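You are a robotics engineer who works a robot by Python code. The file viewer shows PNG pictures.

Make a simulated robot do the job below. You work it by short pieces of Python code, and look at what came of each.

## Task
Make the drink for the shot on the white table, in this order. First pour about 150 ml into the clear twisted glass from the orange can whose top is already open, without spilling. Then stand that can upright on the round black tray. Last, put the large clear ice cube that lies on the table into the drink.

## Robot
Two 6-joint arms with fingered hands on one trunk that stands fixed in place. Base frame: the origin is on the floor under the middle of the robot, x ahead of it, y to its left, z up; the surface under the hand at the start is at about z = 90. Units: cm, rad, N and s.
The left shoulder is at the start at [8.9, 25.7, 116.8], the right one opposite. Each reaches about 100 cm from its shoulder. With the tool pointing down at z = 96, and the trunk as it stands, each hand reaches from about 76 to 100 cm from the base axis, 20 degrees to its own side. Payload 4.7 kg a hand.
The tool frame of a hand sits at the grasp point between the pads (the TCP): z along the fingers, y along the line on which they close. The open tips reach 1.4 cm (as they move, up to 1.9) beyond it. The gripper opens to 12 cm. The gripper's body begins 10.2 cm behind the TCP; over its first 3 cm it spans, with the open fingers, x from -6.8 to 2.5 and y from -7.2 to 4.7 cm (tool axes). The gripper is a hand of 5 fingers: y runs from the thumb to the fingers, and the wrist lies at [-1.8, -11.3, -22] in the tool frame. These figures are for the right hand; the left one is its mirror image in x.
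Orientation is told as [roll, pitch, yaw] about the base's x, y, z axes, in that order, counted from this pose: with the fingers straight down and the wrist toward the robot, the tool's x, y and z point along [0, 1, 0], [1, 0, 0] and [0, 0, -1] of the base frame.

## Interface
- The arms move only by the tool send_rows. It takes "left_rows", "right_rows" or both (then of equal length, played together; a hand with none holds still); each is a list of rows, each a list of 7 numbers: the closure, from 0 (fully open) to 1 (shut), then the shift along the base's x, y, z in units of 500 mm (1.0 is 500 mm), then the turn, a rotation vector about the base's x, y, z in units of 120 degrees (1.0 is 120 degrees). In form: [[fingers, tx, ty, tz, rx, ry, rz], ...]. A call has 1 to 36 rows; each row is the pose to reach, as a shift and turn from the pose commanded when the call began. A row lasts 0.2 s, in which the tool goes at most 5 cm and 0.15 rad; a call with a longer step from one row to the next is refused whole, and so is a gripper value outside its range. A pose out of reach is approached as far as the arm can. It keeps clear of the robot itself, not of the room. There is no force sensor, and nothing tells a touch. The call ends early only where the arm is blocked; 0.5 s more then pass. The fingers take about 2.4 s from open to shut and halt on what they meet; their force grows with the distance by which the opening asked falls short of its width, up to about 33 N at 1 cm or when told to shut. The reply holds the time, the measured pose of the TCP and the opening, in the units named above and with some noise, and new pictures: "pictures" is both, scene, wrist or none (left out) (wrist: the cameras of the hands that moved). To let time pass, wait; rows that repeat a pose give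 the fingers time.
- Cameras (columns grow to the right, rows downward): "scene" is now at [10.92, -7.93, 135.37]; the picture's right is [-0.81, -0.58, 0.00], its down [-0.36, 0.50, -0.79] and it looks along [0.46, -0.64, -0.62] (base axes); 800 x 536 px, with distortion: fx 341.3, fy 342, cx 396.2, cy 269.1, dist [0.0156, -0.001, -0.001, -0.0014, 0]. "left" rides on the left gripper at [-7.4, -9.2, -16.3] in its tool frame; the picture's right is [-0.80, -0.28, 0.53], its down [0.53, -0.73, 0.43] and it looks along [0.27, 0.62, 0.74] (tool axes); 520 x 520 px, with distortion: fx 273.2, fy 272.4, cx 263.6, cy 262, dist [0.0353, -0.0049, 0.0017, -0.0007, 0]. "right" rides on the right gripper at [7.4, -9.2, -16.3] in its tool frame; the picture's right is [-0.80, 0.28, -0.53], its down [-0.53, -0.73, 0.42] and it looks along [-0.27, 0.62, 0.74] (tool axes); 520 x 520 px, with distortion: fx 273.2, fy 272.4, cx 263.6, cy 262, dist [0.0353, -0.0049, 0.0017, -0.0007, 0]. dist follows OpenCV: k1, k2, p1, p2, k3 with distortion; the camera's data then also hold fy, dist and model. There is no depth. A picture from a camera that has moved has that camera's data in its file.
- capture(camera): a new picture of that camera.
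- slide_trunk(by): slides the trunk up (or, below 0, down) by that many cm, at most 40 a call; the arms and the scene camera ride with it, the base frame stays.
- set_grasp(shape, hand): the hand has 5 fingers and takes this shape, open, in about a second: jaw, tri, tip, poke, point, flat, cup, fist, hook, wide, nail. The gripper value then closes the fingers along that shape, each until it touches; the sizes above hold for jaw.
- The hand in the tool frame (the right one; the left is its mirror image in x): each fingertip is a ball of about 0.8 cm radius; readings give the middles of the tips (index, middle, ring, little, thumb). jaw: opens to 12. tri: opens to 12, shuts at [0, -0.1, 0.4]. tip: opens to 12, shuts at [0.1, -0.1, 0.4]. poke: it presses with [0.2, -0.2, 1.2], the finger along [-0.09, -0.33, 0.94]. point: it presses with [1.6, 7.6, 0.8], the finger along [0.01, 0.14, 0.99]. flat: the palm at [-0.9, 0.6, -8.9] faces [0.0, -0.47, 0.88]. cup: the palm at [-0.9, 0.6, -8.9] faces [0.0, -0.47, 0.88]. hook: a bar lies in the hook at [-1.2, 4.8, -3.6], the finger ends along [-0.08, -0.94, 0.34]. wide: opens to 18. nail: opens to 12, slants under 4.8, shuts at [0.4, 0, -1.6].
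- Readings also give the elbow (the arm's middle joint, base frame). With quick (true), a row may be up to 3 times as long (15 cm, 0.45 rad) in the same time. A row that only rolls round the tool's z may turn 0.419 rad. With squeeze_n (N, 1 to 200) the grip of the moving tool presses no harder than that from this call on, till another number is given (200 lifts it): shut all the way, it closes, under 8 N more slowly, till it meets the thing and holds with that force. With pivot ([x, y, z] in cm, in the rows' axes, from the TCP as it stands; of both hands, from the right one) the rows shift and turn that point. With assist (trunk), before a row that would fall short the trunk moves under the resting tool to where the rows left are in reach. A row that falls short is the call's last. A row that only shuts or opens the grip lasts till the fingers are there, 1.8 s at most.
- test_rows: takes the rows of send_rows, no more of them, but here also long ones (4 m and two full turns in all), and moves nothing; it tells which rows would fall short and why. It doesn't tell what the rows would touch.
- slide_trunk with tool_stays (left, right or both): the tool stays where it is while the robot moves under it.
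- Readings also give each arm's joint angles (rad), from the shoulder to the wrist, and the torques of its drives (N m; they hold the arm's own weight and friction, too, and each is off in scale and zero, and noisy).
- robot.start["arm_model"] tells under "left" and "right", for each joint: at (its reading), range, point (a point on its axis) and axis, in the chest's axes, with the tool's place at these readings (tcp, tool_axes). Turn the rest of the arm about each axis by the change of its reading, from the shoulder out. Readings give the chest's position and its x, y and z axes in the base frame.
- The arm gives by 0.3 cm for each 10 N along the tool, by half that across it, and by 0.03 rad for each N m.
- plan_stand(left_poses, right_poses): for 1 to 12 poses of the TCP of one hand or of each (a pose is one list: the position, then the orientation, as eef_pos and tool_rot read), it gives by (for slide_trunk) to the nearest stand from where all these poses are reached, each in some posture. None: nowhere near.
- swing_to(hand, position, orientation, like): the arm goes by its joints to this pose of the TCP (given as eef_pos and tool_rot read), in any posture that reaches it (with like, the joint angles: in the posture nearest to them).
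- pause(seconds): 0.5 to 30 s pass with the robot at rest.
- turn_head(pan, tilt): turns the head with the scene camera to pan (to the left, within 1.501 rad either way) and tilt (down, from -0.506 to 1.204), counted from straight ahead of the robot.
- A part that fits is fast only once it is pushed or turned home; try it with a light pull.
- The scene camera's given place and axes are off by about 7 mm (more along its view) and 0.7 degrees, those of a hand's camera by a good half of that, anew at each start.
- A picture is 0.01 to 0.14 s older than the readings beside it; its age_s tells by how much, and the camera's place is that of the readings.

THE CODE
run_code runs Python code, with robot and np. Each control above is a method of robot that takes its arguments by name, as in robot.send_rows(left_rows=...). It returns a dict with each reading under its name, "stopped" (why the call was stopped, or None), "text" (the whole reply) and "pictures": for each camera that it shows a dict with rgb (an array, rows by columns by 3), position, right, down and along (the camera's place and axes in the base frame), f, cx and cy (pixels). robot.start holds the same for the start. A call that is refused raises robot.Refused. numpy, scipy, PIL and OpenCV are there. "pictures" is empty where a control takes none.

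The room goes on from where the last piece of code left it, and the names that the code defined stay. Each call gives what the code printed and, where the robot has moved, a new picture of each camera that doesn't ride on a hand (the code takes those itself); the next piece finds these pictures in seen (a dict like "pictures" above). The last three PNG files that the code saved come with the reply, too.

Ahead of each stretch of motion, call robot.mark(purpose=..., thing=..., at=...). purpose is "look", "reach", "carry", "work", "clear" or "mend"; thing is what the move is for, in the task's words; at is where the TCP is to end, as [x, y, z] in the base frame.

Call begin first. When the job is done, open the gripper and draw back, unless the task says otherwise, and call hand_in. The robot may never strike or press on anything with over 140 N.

Request:
begin()

```text
The code runs in /workdir/runs/start0.
time_s: 0.0
left_eef_pos: [70.51, -9.11, 139.18]
left_tool_rot: [0.001, 0.001, -0.001]
left_width: 11.97
left_shape: jaw
left_fingertips: [[-0.69, 6.78, 0.35], [1.34, 6.84, 0.53], [3.34, 6.95, -0.02], [5.1, 6.64, -2.27], [-0.01, -6.9, 0.23]]
left_joint angles: [2.136, 0.049, 0.0, 0.55, 0.222, -1.951, 0.524]
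left_joint torques: [24.99, 15.13, 0.39, 6.14, -0.88, 1.51, 0.05]
left_elbow: [42.15, 8.23, 137.48]
right_eef_pos: [43.05, -50.09, 127.48]
right_tool_rot: [0.001, 0.001, 0.0]
right_width: 11.95
right_shape: jaw
right_fingertips: [[0.74, 6.87, 0.45], [-1.29, 6.8, 0.39], [-3.27, 6.88, 0.06], [-5.05, 6.76, -2.15], [0.02, -6.95, 0.32]]
right_joint angles: [0.824, 1.916, 0.0, 1.929, 1.887, -1.613, 0.564]
right_joint torques: [10.29, 17.43, -1.07, -4.02, -0.72, 0.9, 0.18]
right_elbow: [9.42, -66.23, 130.37]
trunk travel left (down, up): [-61.2, 32.8]
chest position: [0.38, -0.42, 113.53]
chest axes: [[1.0, -0.0002, -0.0036], [0.0002, 1.0, 0.0029], [0.0036, -0.0029, 1.0]]
head pan, tilt: [-0.946, 0.66]
at 0 s; pictures: scene
```

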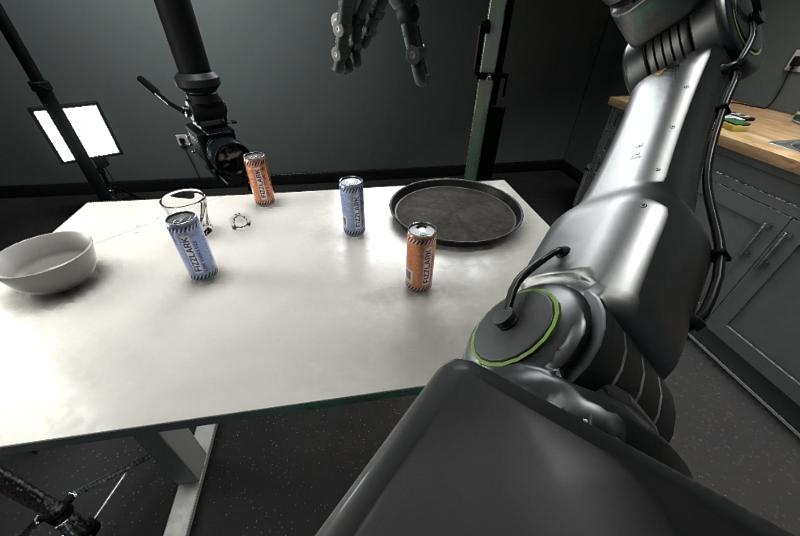

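```python
import json
from PIL import Image
import cv2
s=robot.start
for k,v in s.items():
    if k!='pictures': print(k, v if k!='text' else '')
p=s['pictures']['scene']
print({k:v for k,v in p.items() if k!='rgb'})
im=Image.fromarray(p['rgb'])
im.crop((130,130,330,300)).resize((1200,1020),Image.LANCZOS).save('a.png')
im.crop((320,150,540,310)).resize((1320,960),Image.LANCZOS).save('b.png')
```

```text
stopped None
text 
time_s 0.0
left_eef_pos [70.51, -9.11, 139.18]
left_tool_rot [0.001, 0.001, -0.001]
left_width 11.97
left_shape jaw
left_fingertips [[-0.69, 6.78, 0.35], [1.34, 6.84, 0.53], [3.34, 6.95, -0.02], [5.1, 6.64, -2.27], [-0.01, -6.9, 0.23]]
left_joint angles [2.136, 0.049, 0.0, 0.55, 0.222, -1.951, 0.524]
left_joint torques [24.99, 15.13, 0.39, 6.14, -0.88, 1.51, 0.05]
left_elbow [42.15, 8.23, 137.48]
right_eef_pos [43.05, -50.09, 127.48]
right_tool_rot [0.001, 0.001, 0.0]
right_width 11.95
right_shape jaw
right_fingertips [[0.74, 6.87, 0.45], [-1.29, 6.8, 0.39], [-3.27, 6.88, 0.06], [-5.05, 6.76, -2.15], [0.02, -6.95, 0.32]]
right_joint angles [0.824, 1.916, 0.0, 1.929, 1.887, -1.613, 0.564]
right_joint torques [10.29, 17.43, -1.07, -4.02, -0.72, 0.9, 0.18]
right_elbow [9.42, -66.23, 130.37]
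trunk travel left (down, up) [-61.2, 32.8]
chest position [0.38, -0.42, 113.53]
chest axes [[1.0, -0.0002, -0.0036], [0.0002, 1.0, 0.0029], [0.0036, -0.0029, 1.0]]
head pan, tilt [-0.946, 0.66]
arm_model {'left': {'at': [2.13611, 0.04939, 0.0, 0.54995, 0.22148, -1.95058, 0.52377], 'range': [[-1.15192, 2.96706], [-0.40143, 2.56563], [0.0, 0.0], [0.03491, 2.51327], [-2.86234, 2.86234], [-2.00713, 2.00713], [-3.00197, 3.00197]], 'point': [[6.6, 19.45, 0.0], [8.47, 26.0, 3.27], [18.93, 21.02, 8.73], [41.59, 8.59, 24.09], [48.78, 3.81, 30.77], [57.97, -6.41, 48.17], [61.31, -6.43, 43.8]], 'axis': [[0.001, -0.9562, -0.2928], [-0.5386, -0.2472, 0.8055], [0.0, 0.0, 0.0], [-0.2079, -0.8874, -0.4114], [-0.4145, 0.4609, -0.7847], [-0.3974, -0.8674, -0.2995], [-0.6066, 0.0034, 0.795]], 'slides': [False, False, False, False, False, False, False], 'tcp': [69.45, -8.29, 26.22], 'tool_axes': [[-0.0002, 1.0, -0.0045], [1.0, 0.0002, 0.0061], [0.0061, -0.0045, -1.0]]}, 'right': {'at': [0.82327, 1.9155, 0.0, 1.92911, 1.88757, -1.61286, 0.56339], 'range': [[-1.15192, 2.96706], [-0.40143, 2.56563], [0.0, 0.0], [0.03491, 2.51327], [-2.86234, 2.86234], [-2.00713, 2.00713], [-3.00197, 3.00197]], 'point': [[6.6, -18.8, 0.11], [8.23, -26.15, 0.82], [7.8, -38.24, 5.01], [8.97, -65.76, 17.05], [16.38, -62.79, 24.51], [30.71, -50.9, 36.55], [34.05, -50.92, 32.18]], 'axis': [[-0.0011, -0.9545, 0.2982], [-0.6773, -0.2187, -0.7024], [0.0, 0.0, 0.0], [-0.7349, 0.2452, 0.6323], [0.6462, 0.536, 0.5432], [0.4244, -0.844, 0.328], [0.6065, -0.004, -0.795]], 'slides': [False, False, False, False, False, False, False], 'tcp': [42.18, -49.23, 14.58], 'tool_axes': [[0.0003, 1.0, -0.0048], [1.0, -0.0003, 0.0059], [0.0059, -0.0048, -1.0]]}}
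{'position': array([ 10.92,  -7.93, 135.37]), 'right': array([-0.8111, -0.5849,  0.0012]), 'down': array([-0.3616,  0.4997, -0.7871]), 'along': array([ 0.4598, -0.6389, -0.6168]), 'f': 341.3, 'cx': 396.2, 'cy': 269.1, 'fy': 342.0, 'dist': array([ 0.0156, -0.001 , -0.001 , -0.0014,  0.    ]), 'model': 'radial', 'age_s': 0.113}
at 0 s; pictures: a.png, b.png
```

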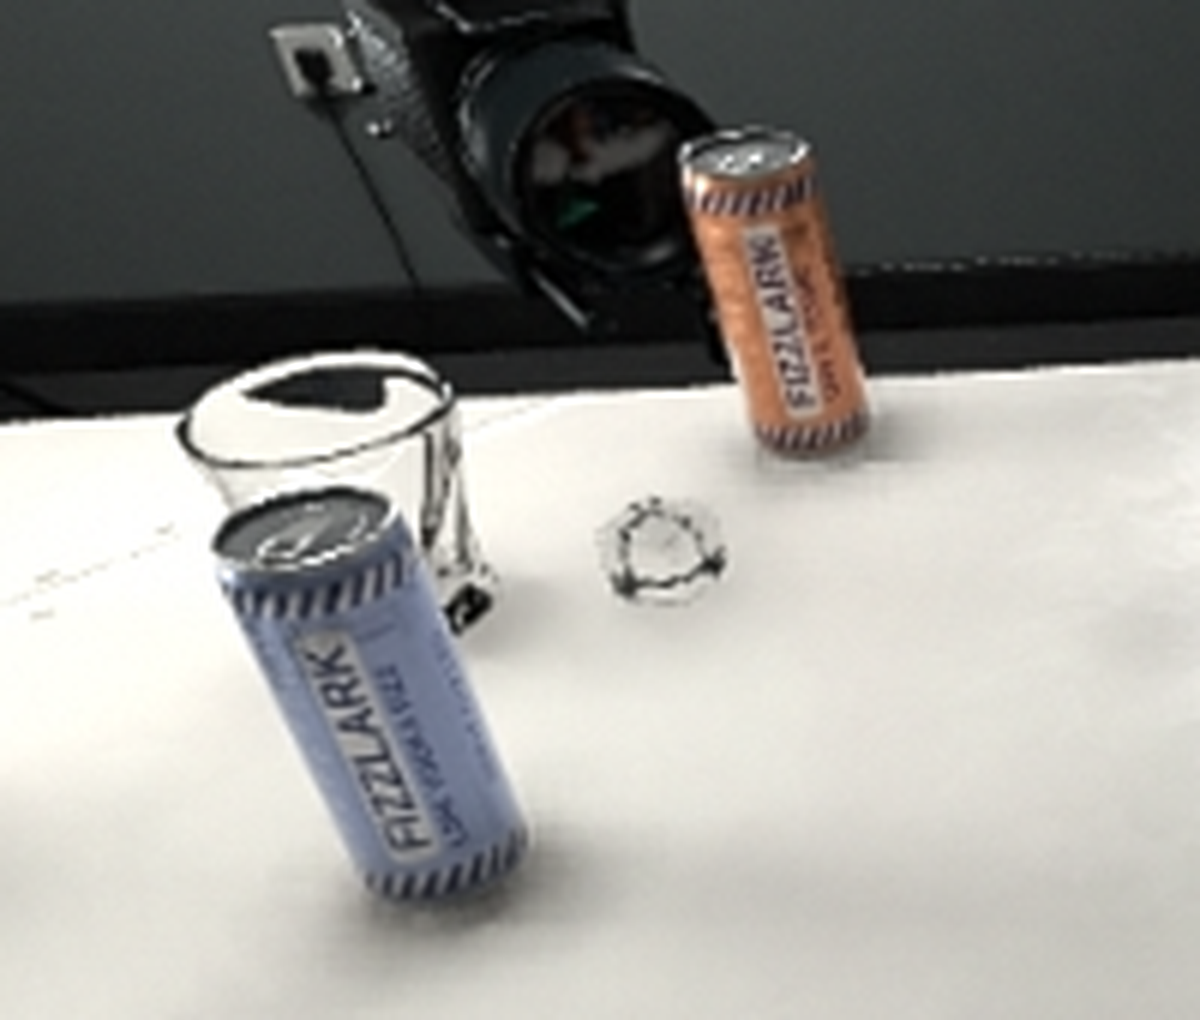

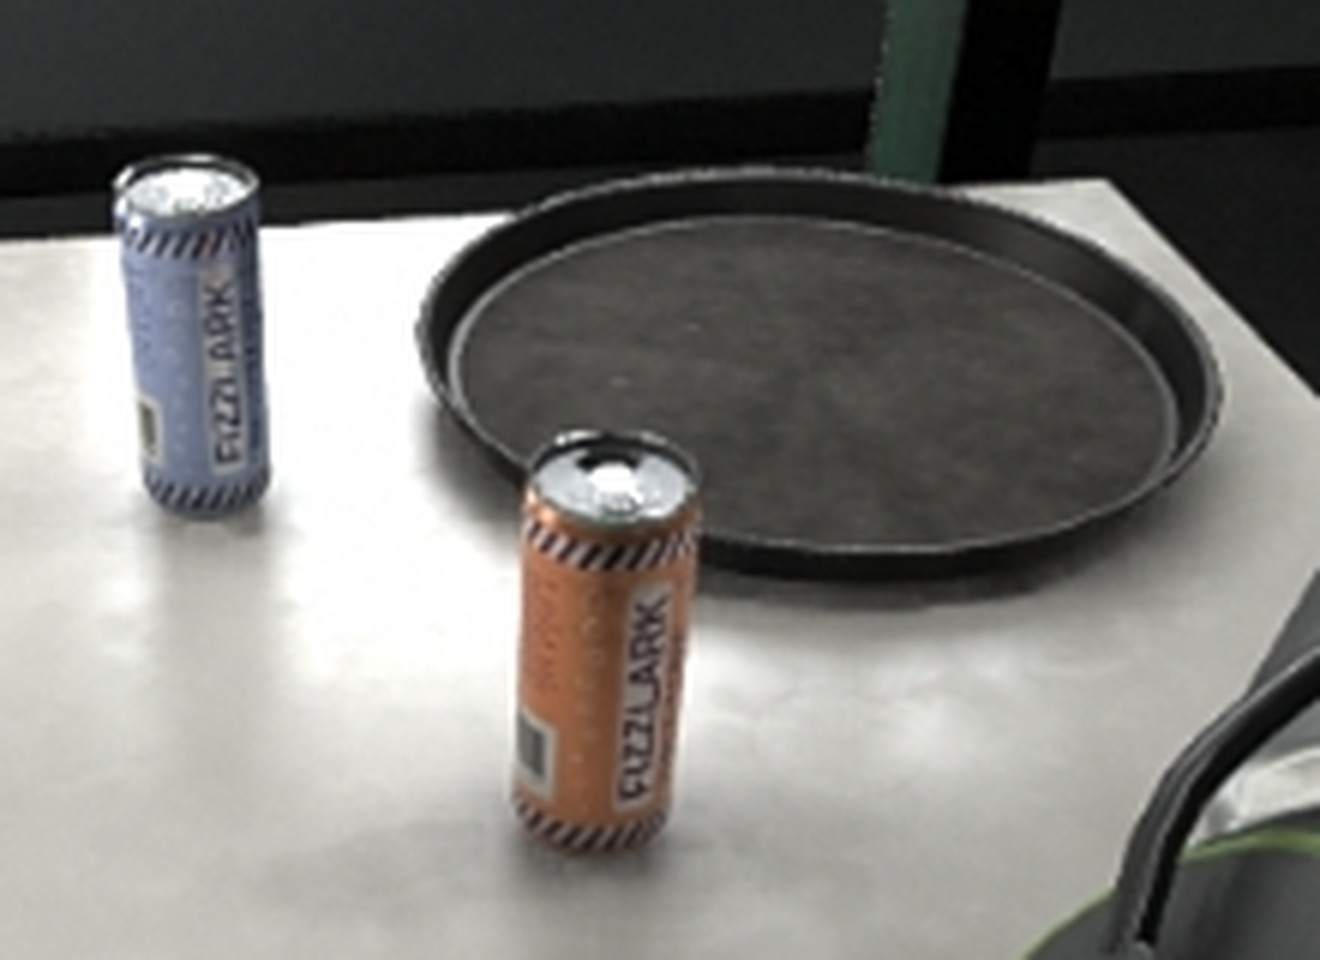

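```python
P={}
for c in ['left','right','scene']:
    r=robot.capture(camera=c)
    P[c]=r['pictures'][c]
    print({k:v for k,v in P[c].items() if k!='rgb'})
    Image.fromarray(P[c]['rgb']).resize((P[c]['rgb'].shape[1]*2,P[c]['rgb'].shape[0]*2),Image.LANCZOS).save(c+'.png')
P0=dict(P)
```

```text
{'position': array([ 61.28, -16.59, 155.39]), 'right': array([-0.281 , -0.8033, -0.5251]), 'down': array([-0.7338,  0.5324, -0.4219]), 'along': array([ 0.6185,  0.2668, -0.7391]), 'f': 273.2, 'cx': 263.6, 'cy': 262.0, 'fy': 272.4, 'dist': array([ 0.0353, -0.0049,  0.0017, -0.0007,  0.    ]), 'model': 'radial', 'age_s': 0.113}
{'position': array([ 33.74, -42.63, 143.75]), 'right': array([ 0.2781, -0.8043,  0.525 ]), 'down': array([-0.7335, -0.5307, -0.4245]), 'along': array([ 0.6201, -0.2671, -0.7377]), 'f': 273.2, 'cx': 263.6, 'cy': 262.0, 'fy': 272.4, 'dist': array([ 0.0353, -0.0049,  0.0017, -0.0007,  0.    ]), 'model': 'radial', 'age_s': 0.103}
{'position': array([ 10.92,  -7.93, 135.37]), 'right': array([-0.8111, -0.5849,  0.0012]), 'down': array([-0.3616,  0.4997, -0.7871]), 'along': array([ 0.4598, -0.6389, -0.6168]), 'f': 341.3, 'cx': 396.2, 'cy': 269.1, 'fy': 342.0, 'dist': array([ 0.0156, -0.001 , -0.001 , -0.0014,  0.    ]), 'model': 'radial', 'age_s': 0.113}
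at 0 s; pictures: left.png, right.png, scene.png
```

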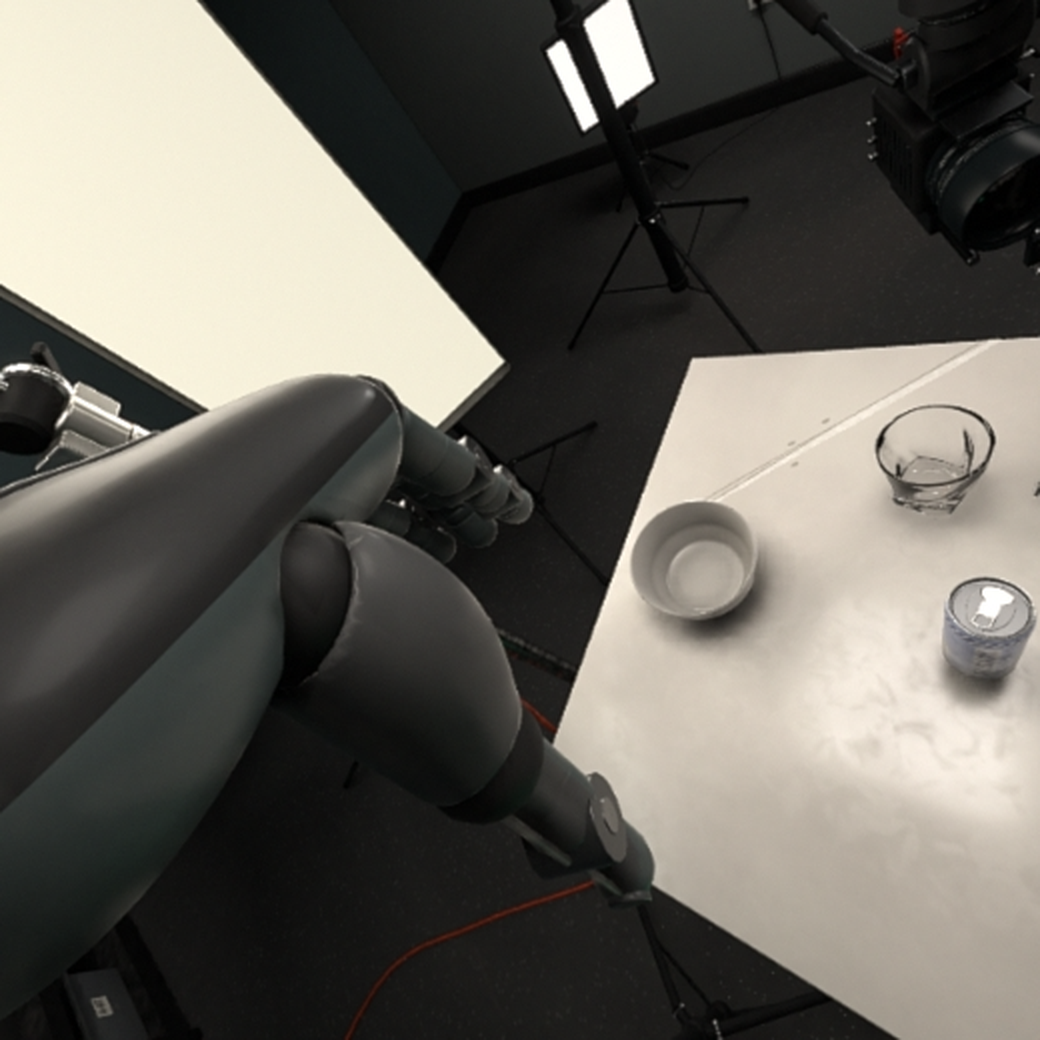

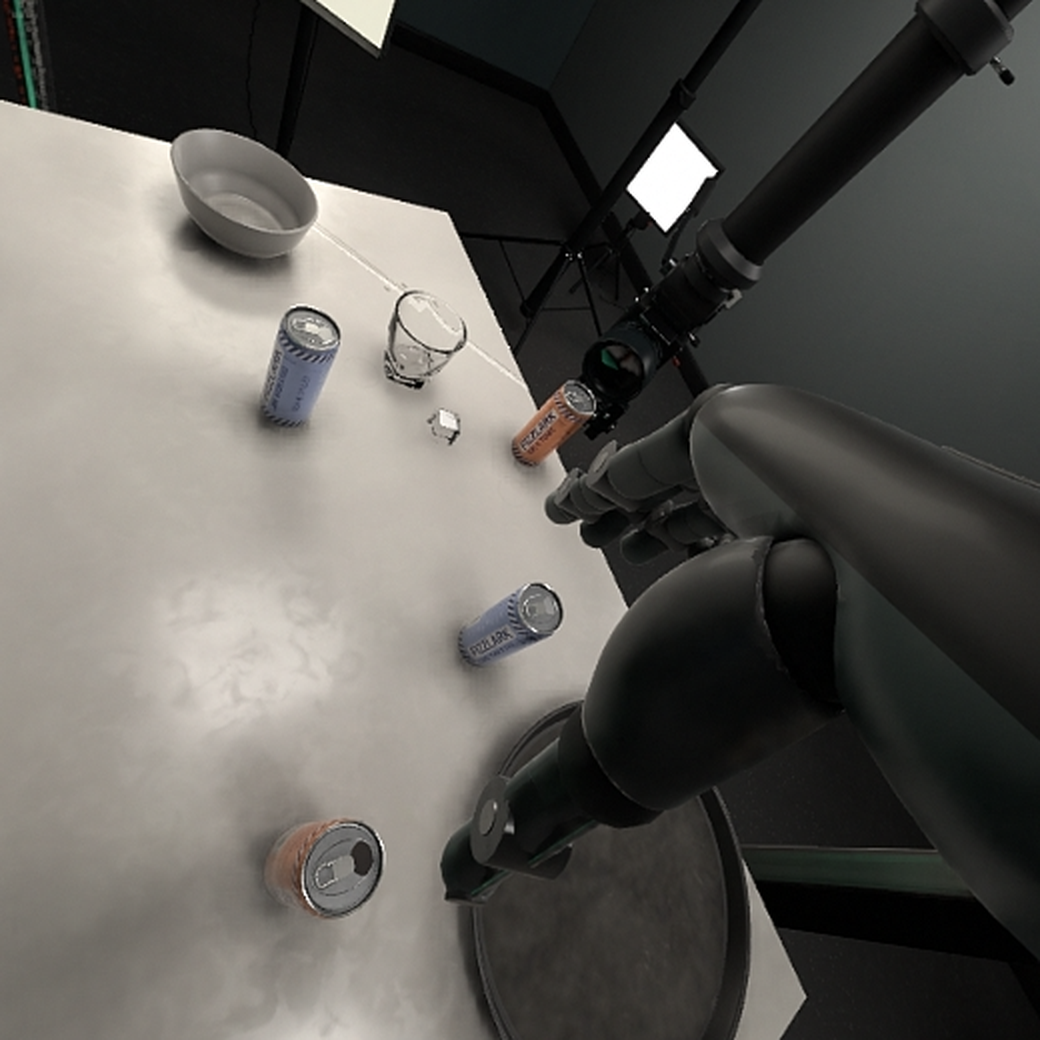

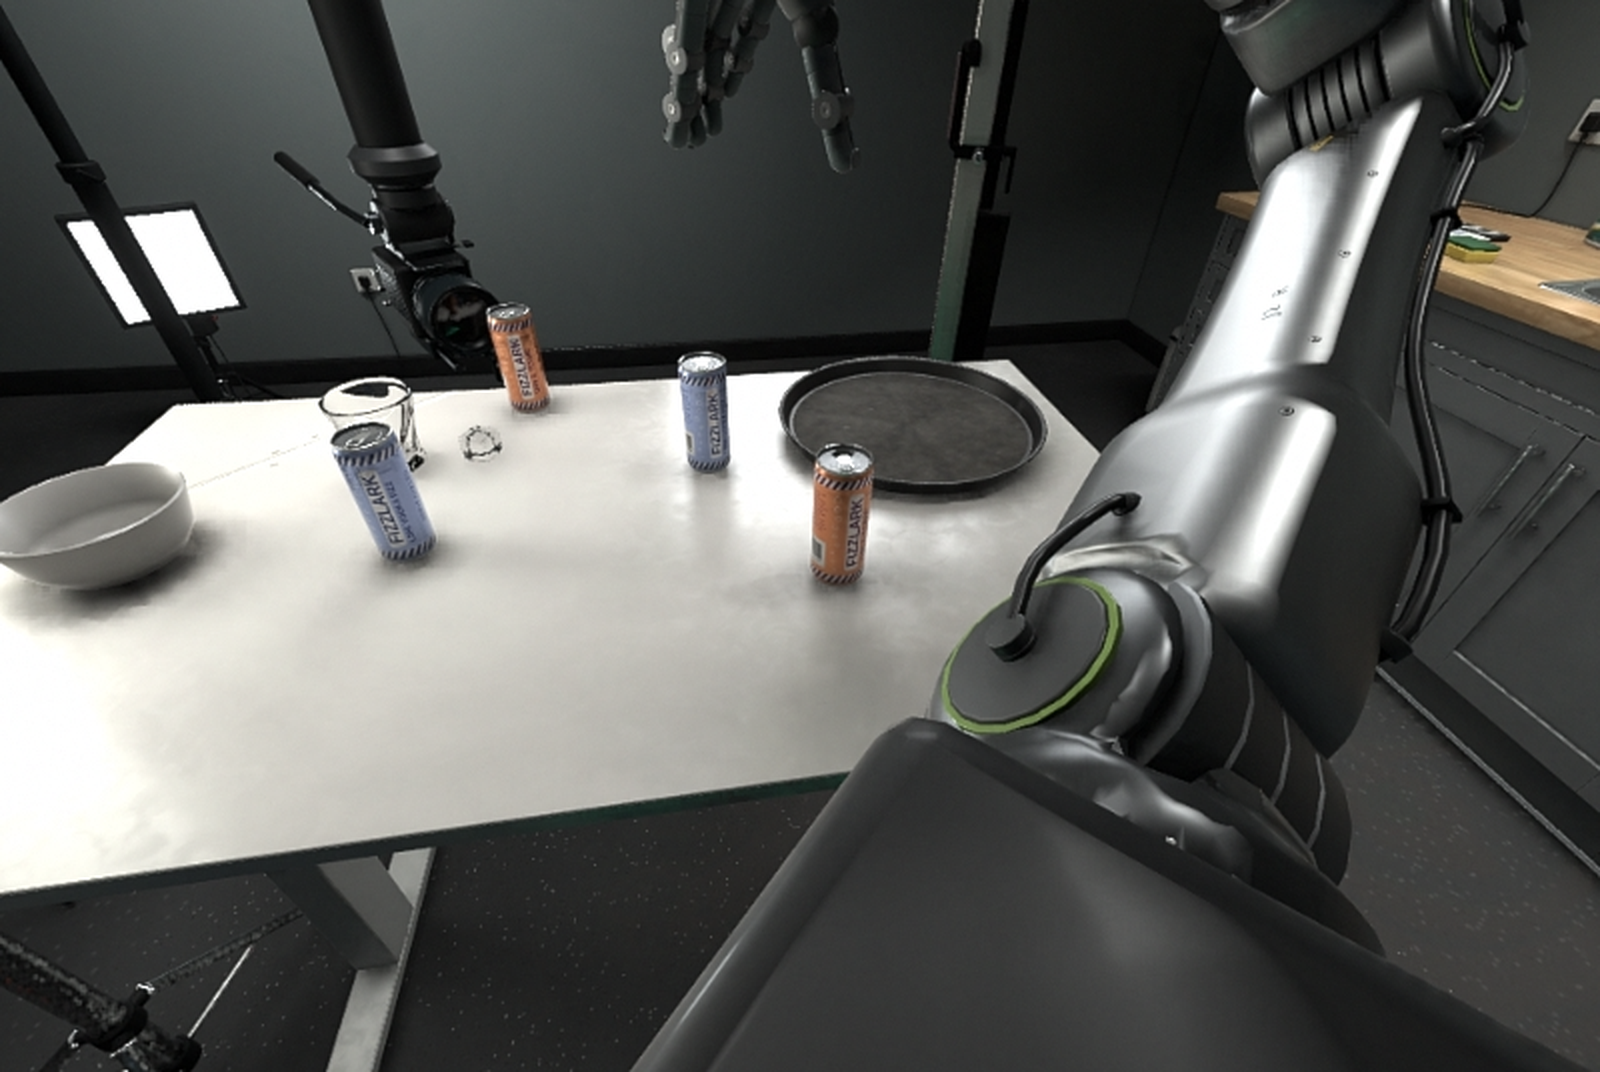

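```python
from scipy.spatial.transform import Rotation as Rot
np.set_printoptions(precision=2,suppress=True,linewidth=160)
def Kd(p): return np.array([[p['f'],0,p['cx']],[0,p['fy'],p['cy']],[0,0,1.]]),np.array(p['dist'],float)
def camR(p):
    R=np.array([p['right'],p['down'],p['along']]).T
    u,s_,vt=np.linalg.svd(R); return u@vt
def ray(p,uv):
    K,d=Kd(p); n=cv2.undistortPoints(np.array([[uv]],float),K,d)[0,0]
    v=camR(p)@np.array([n[0],n[1],1.]); return np.array(p['position'],float),v/np.linalg.norm(v)
def onz(p,uv,z):
    o,v=ray(p,uv); return o+v*(z-o[2])/v[2]
def proj(p,X):
    X=np.atleast_2d(np.array(X,float)); K,d=Kd(p)
    Xc=(X-p['position'])@camR(p)
    return cv2.projectPoints(Xc,np.zeros(3),np.zeros(3),K,d)[0][:,0,:]
def tri(obs):
    A=np.zeros((3,3));b=np.zeros(3);rs=[]
    for p,uv in obs:
        o,v=ray(p,uv);M=np.eye(3)-np.outer(v,v);A+=M;b+=M@o;rs.append((o,M))
    X=np.linalg.solve(A,b)
    return X,[round(float(np.linalg.norm(M@(X-o))),2) for o,M in rs]
from PIL import ImageDraw
def crop(p,box,sc,name=None,pts=None,grid=10,gam=1.0):
    a=p['rgb']
    if gam!=1: a=(255*(a/255.)**gam).astype(np.uint8)
    im=Image.fromarray(a).crop(box).resize(((box[2]-box[0])*sc,(box[3]-box[1])*sc),Image.BICUBIC)
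    d=ImageDraw.Draw(im)
    if grid:
        for x in range((box[0]//grid+1)*grid,box[2],grid):
            X=(x-box[0]+.5)*sc; d.line([X,0,X,8],fill=(255,0,0)); d.text((X+2,8),str(x),fill=(255,0,0))
        for y in range((box[1]//grid+1)*grid,box[3],grid):
            Y=(y-box[1]+.5)*sc; d.line([0,Y,8,Y],fill=(255,0,0)); d.text((10,Y-5),str(y),fill=(255,0,0))
    if pts is not None:
        for q in pts:
            X=(q[0]-box[0]+.5)*sc;Y=(q[1]-box[1]+.5)*sc
            d.ellipse([X-1.5,Y-1.5,X+1.5,Y+1.5],fill=(0,255,0))
    if name: im.save(name)
    return im
S,L,R_=P0['scene'],P0['left'],P0['right']
crop(R_,(120,395,210,475),12,'a.png')
crop(R_,(180,130,310,245),9,'b.png')
crop(L,(425,190,520,350),8,'c.png')
print('open can top',tri([(S,(421.8,229.3)),(R_,(170.7,434))]))
print('blue1 top',tri([(S,(181,218)),(R_,(155,164)),(L,(494.5,302.5))]))
print('blue2 top',tri([(S,(351,180.6)),(R_,(269.3,304))]))
print('or2 top',tri([(S,(254,155.3)),(R_,(289,199))]))
print('glass top',tri([(S,(182.5,198)),(R_,(215,160)),(L,(467,222))]))
print('ice',tri([(S,(240,221)),(R_,(222,212.5))]))
print('corner',tri([(S,(86,202)),(R_,(224,105.5)),(L,(345.5,179))]))
print('corner2',tri([(S,(504.5,179.7)),(R_,(402.5,498))]))
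```

```text
open can top (array([ 36.94, -53.29, 103.65]), [0.85, 0.85])
blue1 top (array([ 73.11, -29.91, 104.09]), [0.94, 0.82, 0.19])
blue2 top (array([ 60.25, -60.63, 103.91]), [0.78, 0.78])
or2 top (array([ 89.82, -57.13, 103.92]), [0.79, 0.79])
glass top (array([ 88.38, -37.17, 100.7 ]), [1.0, 0.82, 0.33])
ice (array([ 84.06, -45.51,  92.38]), [0.88, 0.88])
corner (array([124.28, -27.96,  92.31]), [1.17, 1.09, 0.6])
corner2 (array([  43.19, -113.06,   90.38]), [0.49, 0.49])
at 0 s; pictures: a.png, b.png, c.png
```

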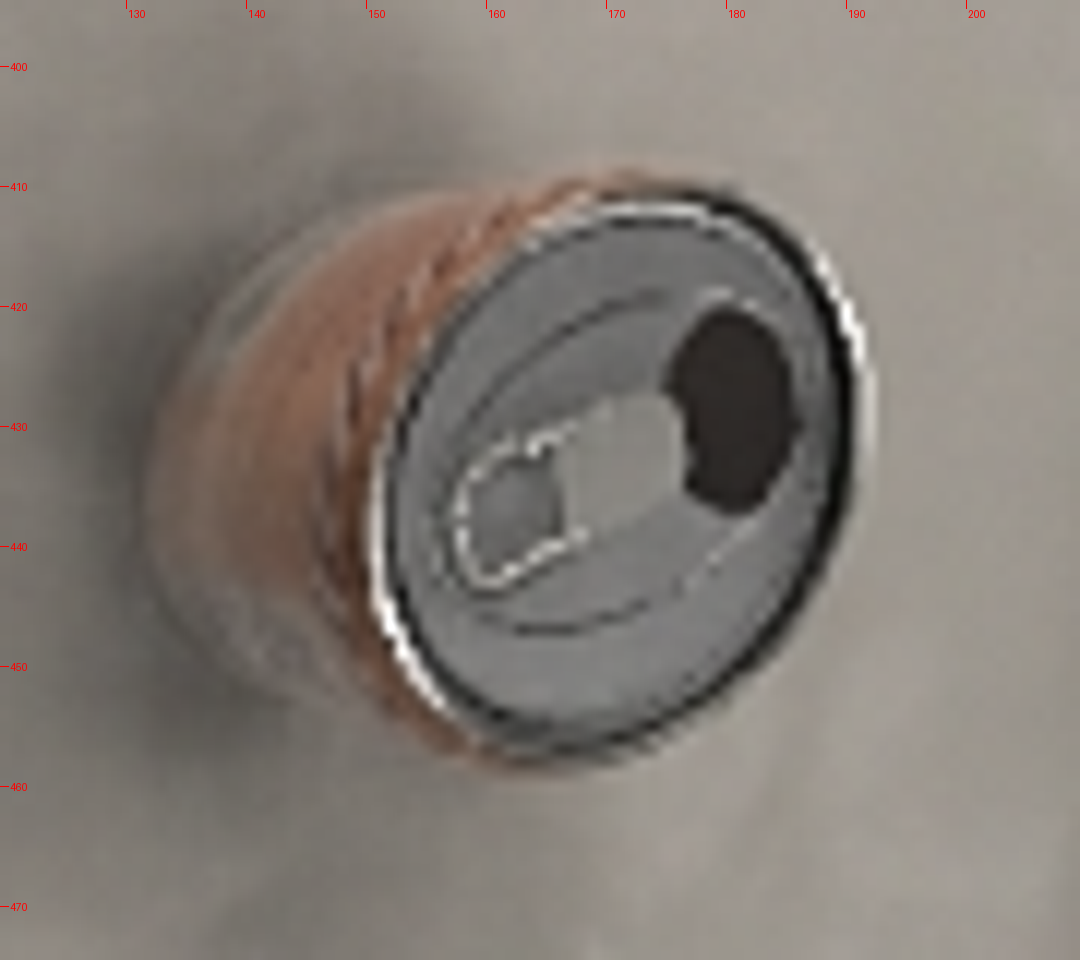

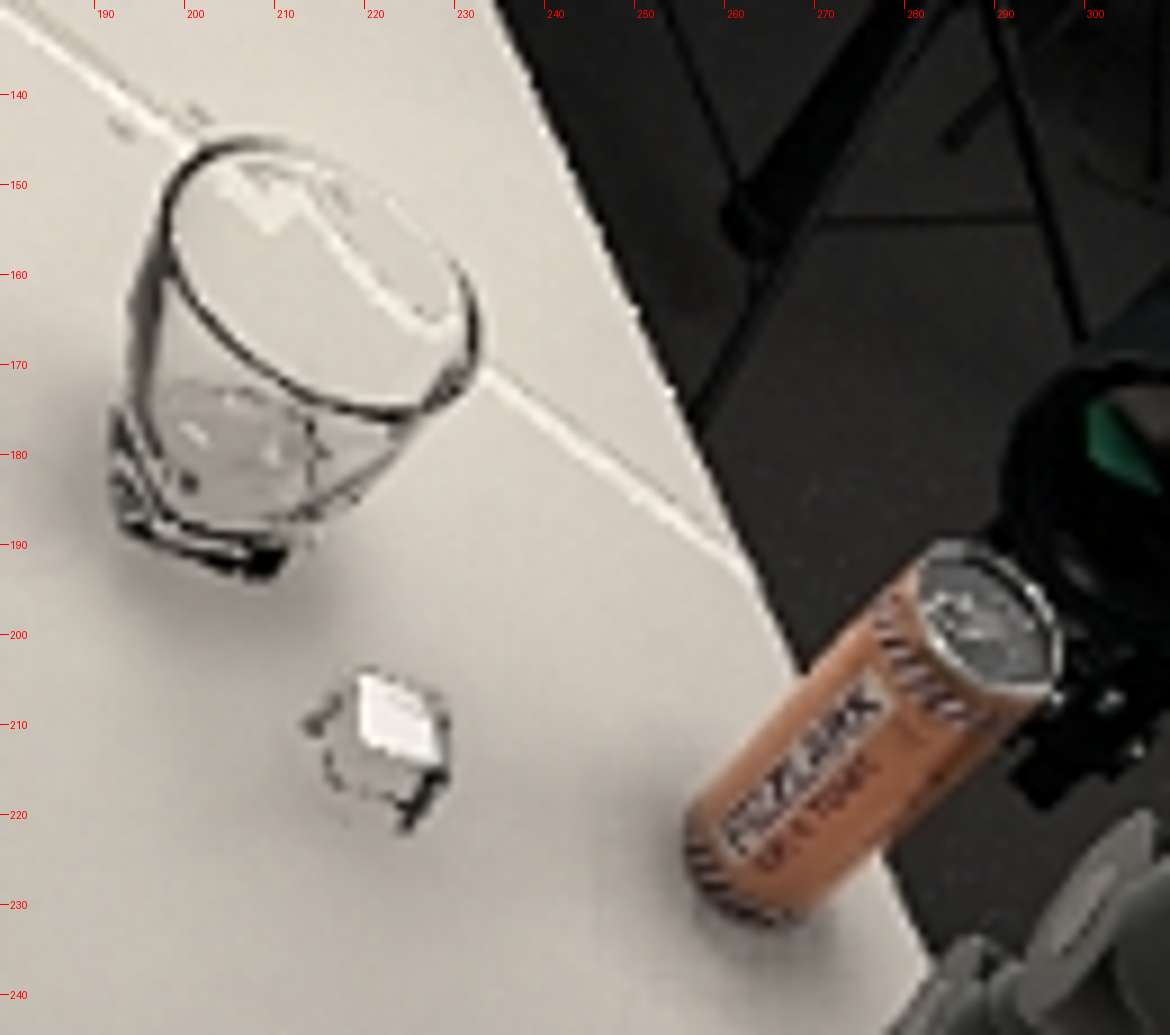

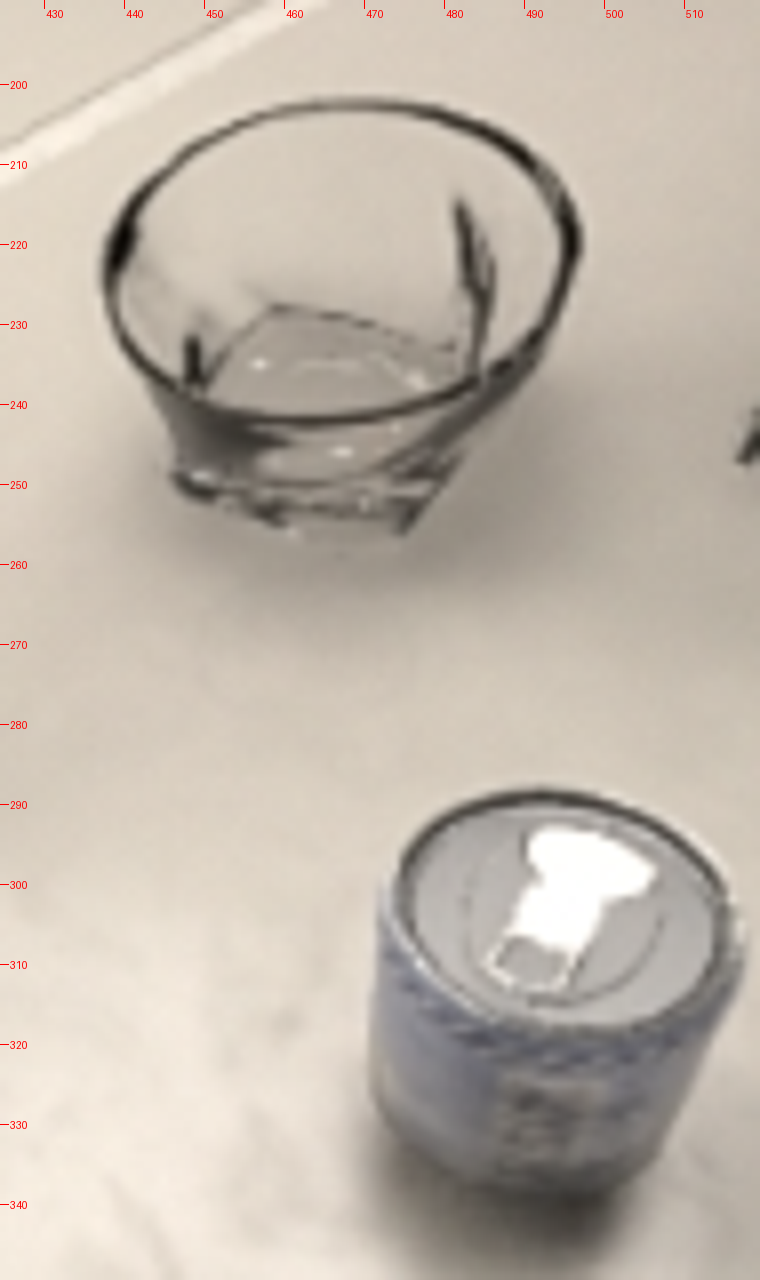

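```python
def avg(c,n=6):
    ps=[robot.capture(camera=c)['pictures'][c] for i in range(n)]
    p=dict(ps[-1]); p['rgb']=np.mean([q['rgb'].astype(float) for q in ps],0).round().astype(np.uint8); return p
S=avg('scene');L=avg('left',3);R_=avg('right',3)
def sheet(ims,name):
    W=sum(i.width for i in ims);H=max(i.height for i in ims)
    o=Image.new('RGB',(W,H));x=0
    for i in ims:o.paste(i,(x,0));x+=i.width
    o.save(name)
sheet([crop(S,(398,215,446,300),12),crop(S,(328,168,376,245),12)],'a.png')
sheet([crop(S,(152,180,225,290),10),crop(S,(225,145,285,240),10)],'b.png')
sheet([crop(R_,(125,145,180,222),12),crop(R_,(222,283,290,342),12)],'c.png')
```

```text
at 0 s; pictures: a.png, b.png, c.png
```

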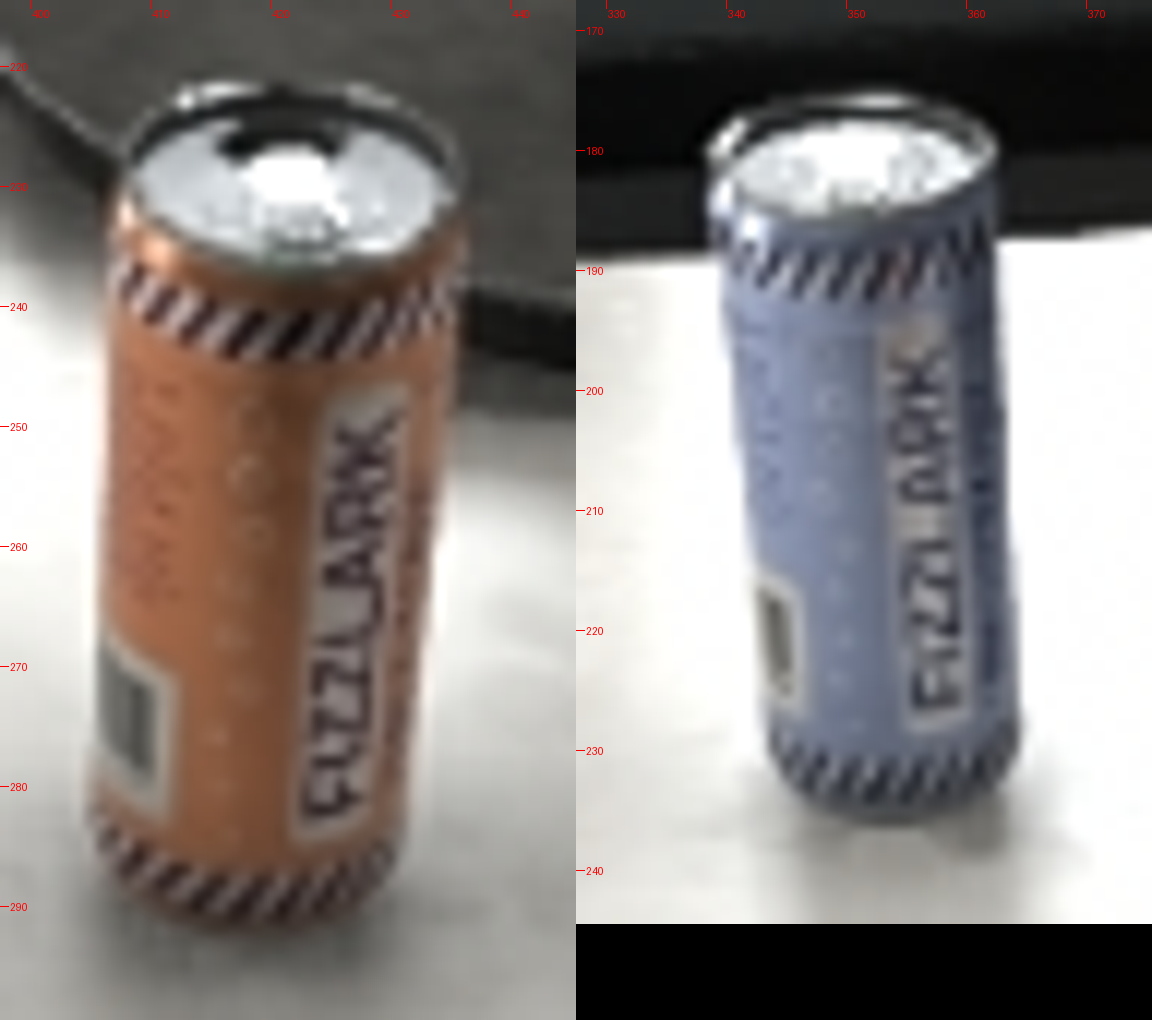

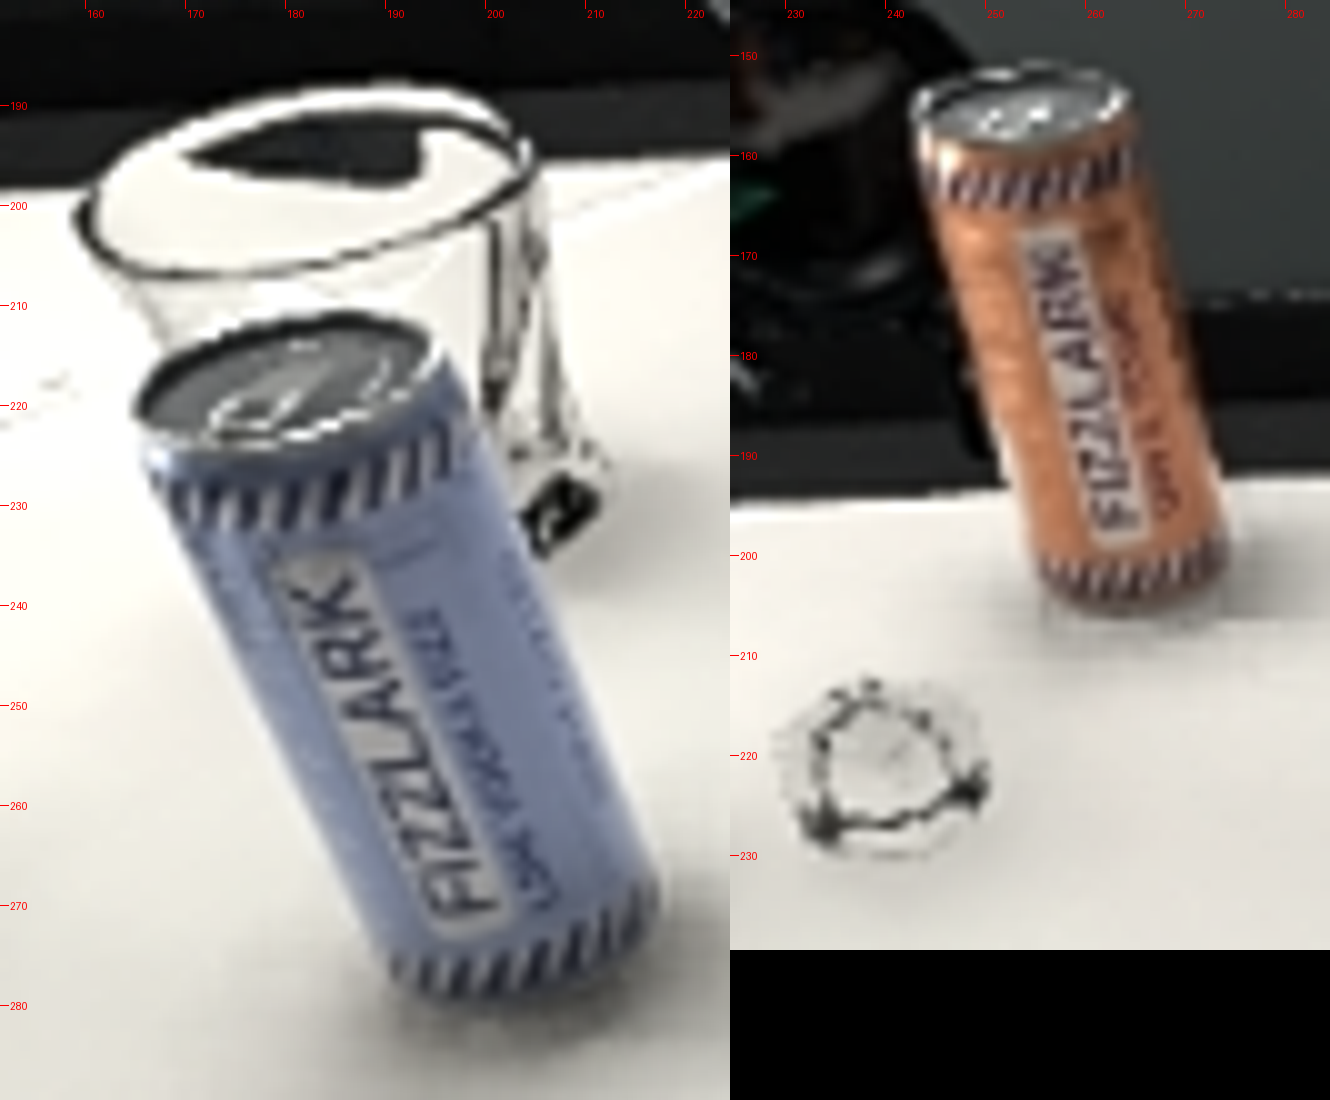

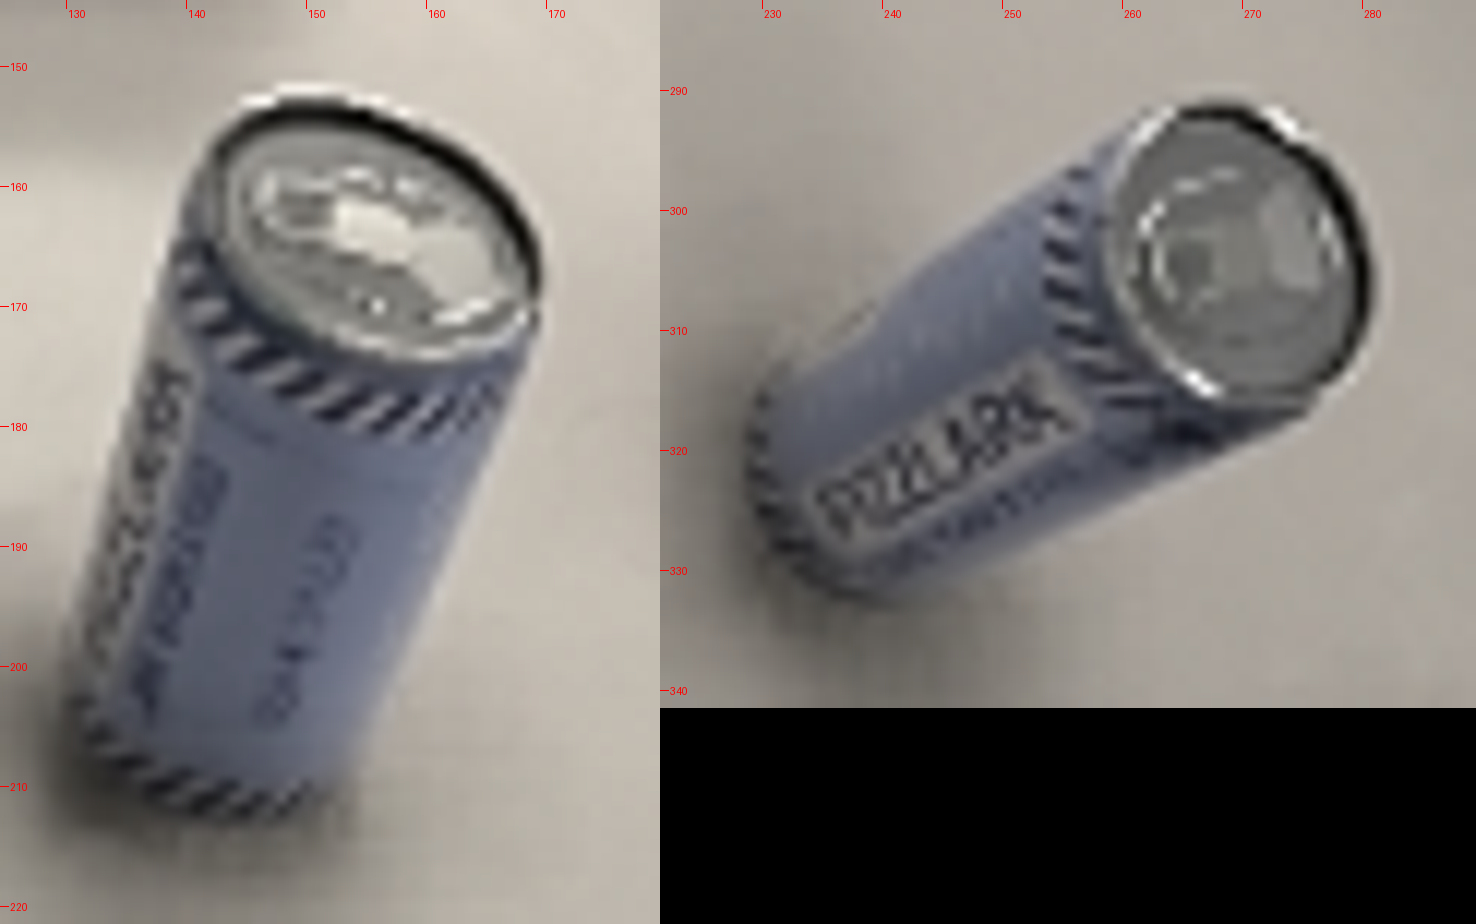

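```python
from scipy.optimize import least_squares
def cv(box,sc,pts,ox=0): return [(box[0]+(x-ox)/sc-.5,box[1]+y/sc-.5) for x,y in pts]
def corr(p,d):
    # d: 3 shift in camera axes (cm), 3 turn in camera axes (rad)
    R=camR(p); q=dict(p); q['position']=np.array(p['position'])+R@d[:3]
    R2=R@Rot.from_rotvec(d[3:]).as_matrix(); q['right'],q['down'],q['along']=R2.T; return q
def circ(c,r,n=360):
    t=np.linspace(0,2*np.pi,n); return np.c_[c[0]+r*np.cos(t),c[1]+r*np.sin(t),np.full(n,c[2])]
def circres(p,pts,c,r):
    out=[]
    for uv in pts:
        X=onz(p,uv,c[2]); a=np.arctan2(X[1]-c[1],X[0]-c[0])
        q=proj(p,[[c[0]+r*np.cos(a+e),c[1]+r*np.sin(a+e),c[2]] for e in (-.01,0,.01)])
        t=q[2]-q[0];t/=np.linalg.norm(t); d=np.array(uv)-q[1]; out.append(t[0]*d[1]-t[1]*d[0])
    return out
cams={'S':S,'L':L,'R':R_}
rims=[('S','can',cv((398,215),12,[(124,175),(280,88),(462,180),(300,266),(185,100),(400,105),(180,238),(420,236)])),
('R','can',cv((120,395),12,[(376,540),(410,660),(560,762),(760,665),(850,520),(868,400),(825,270),(660,187),(540,232),(430,360)])),
('S','b2',cv((328,168),12,[(712,155),(735,128),(880,100),(995,150),(850,215),(750,205),(960,190)],576)),
('R','b2',cv((222,283),12,[(1112,225),(1150,130),(1220,103),(1285,122),(1375,270),(1335,385),(1265,408),(1200,382),(1125,295)],660)),
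('S','b1',cv((152,180),10,[(134,410),(200,345),(340,310),(440,340),(400,395),(300,437),(200,447)])),
('R','b1',cv((125,145),12,[(207,180),(260,103),(320,95),(450,135),(542,270),(520,325),(440,355),(330,330),(240,265)])),
('L','b1',cv((425,190),8,[(392,895),(440,820),(540,790),(670,830),(738,930),(690,1010),(600,1035),(470,1005),(410,950)])),
('S','o2',cv((225,145),10,[(915,105),(950,80),(1030,65),(1128,92),(1090,128),(1010,143),(940,132)],730)),
('R','o2',cv((180,130),9,[(912,585),(945,541),(1010,562),(1060,645),(1030,688),(960,660)])),
('S','gl',cv((152,180),10,[(78,215),(110,262),(190,276),(330,260),(460,215),(535,160),(490,102),(400,84),(250,108),(130,160)])),
('R','gl',cv((180,130),9,[(166,220),(190,168),(250,142),(340,170),(420,225),(477,320),(450,390),(390,418),(290,385),(200,305)])),
('L','gl',cv((425,190),8,[(108,275),(135,200),(230,127),(350,103),(490,137),(577,240),(545,320),(450,392),(300,423),(160,380)])),
]
# bottom rims (near edge) of the cans
bots=[('S','can',cv((398,215),12,[(255,937),(150,905),(360,895)])),
('S','b2',cv((328,168),12,[(895,825),(815,807),(985,795)],576)),
('S','b1',cv((152,180),10,[(500,1003),(590,975),(430,995)])),
('S','o2',cv((225,145),10,[(1130,612),(1070,603),(1200,592)],730)),
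('R','b1',cv((125,145),12,[(220,822),(130,790)])),
('R','b2',cv((222,283),12,[(745,470),(790,570)],660)),
('R','o2',cv((180,130),9,[(686,850),(720,908)])),
('L','b1',cv((425,190),8,[(540,1195),(430,1160)]))]
sheet([crop(S,(70,190,110,220),12),crop(S,(485,165,525,195),12),crop(R_,(205,90,245,120),12)],'a.png')
sheet([crop(R_,(382,483,422,513),12),crop(L,(326,165,366,195),12)],'b.png')
crop(S,(320,0,440,100),10,'c.png',pts=proj(S,np.array(s['right_eef_pos'])+np.array(s['right_fingertips'])@np.array([[0,1,0],[1,0,0],[0,0,-1]])),gam=.6)
```

```text
at 0 s; pictures: a.png, b.png, c.png
```

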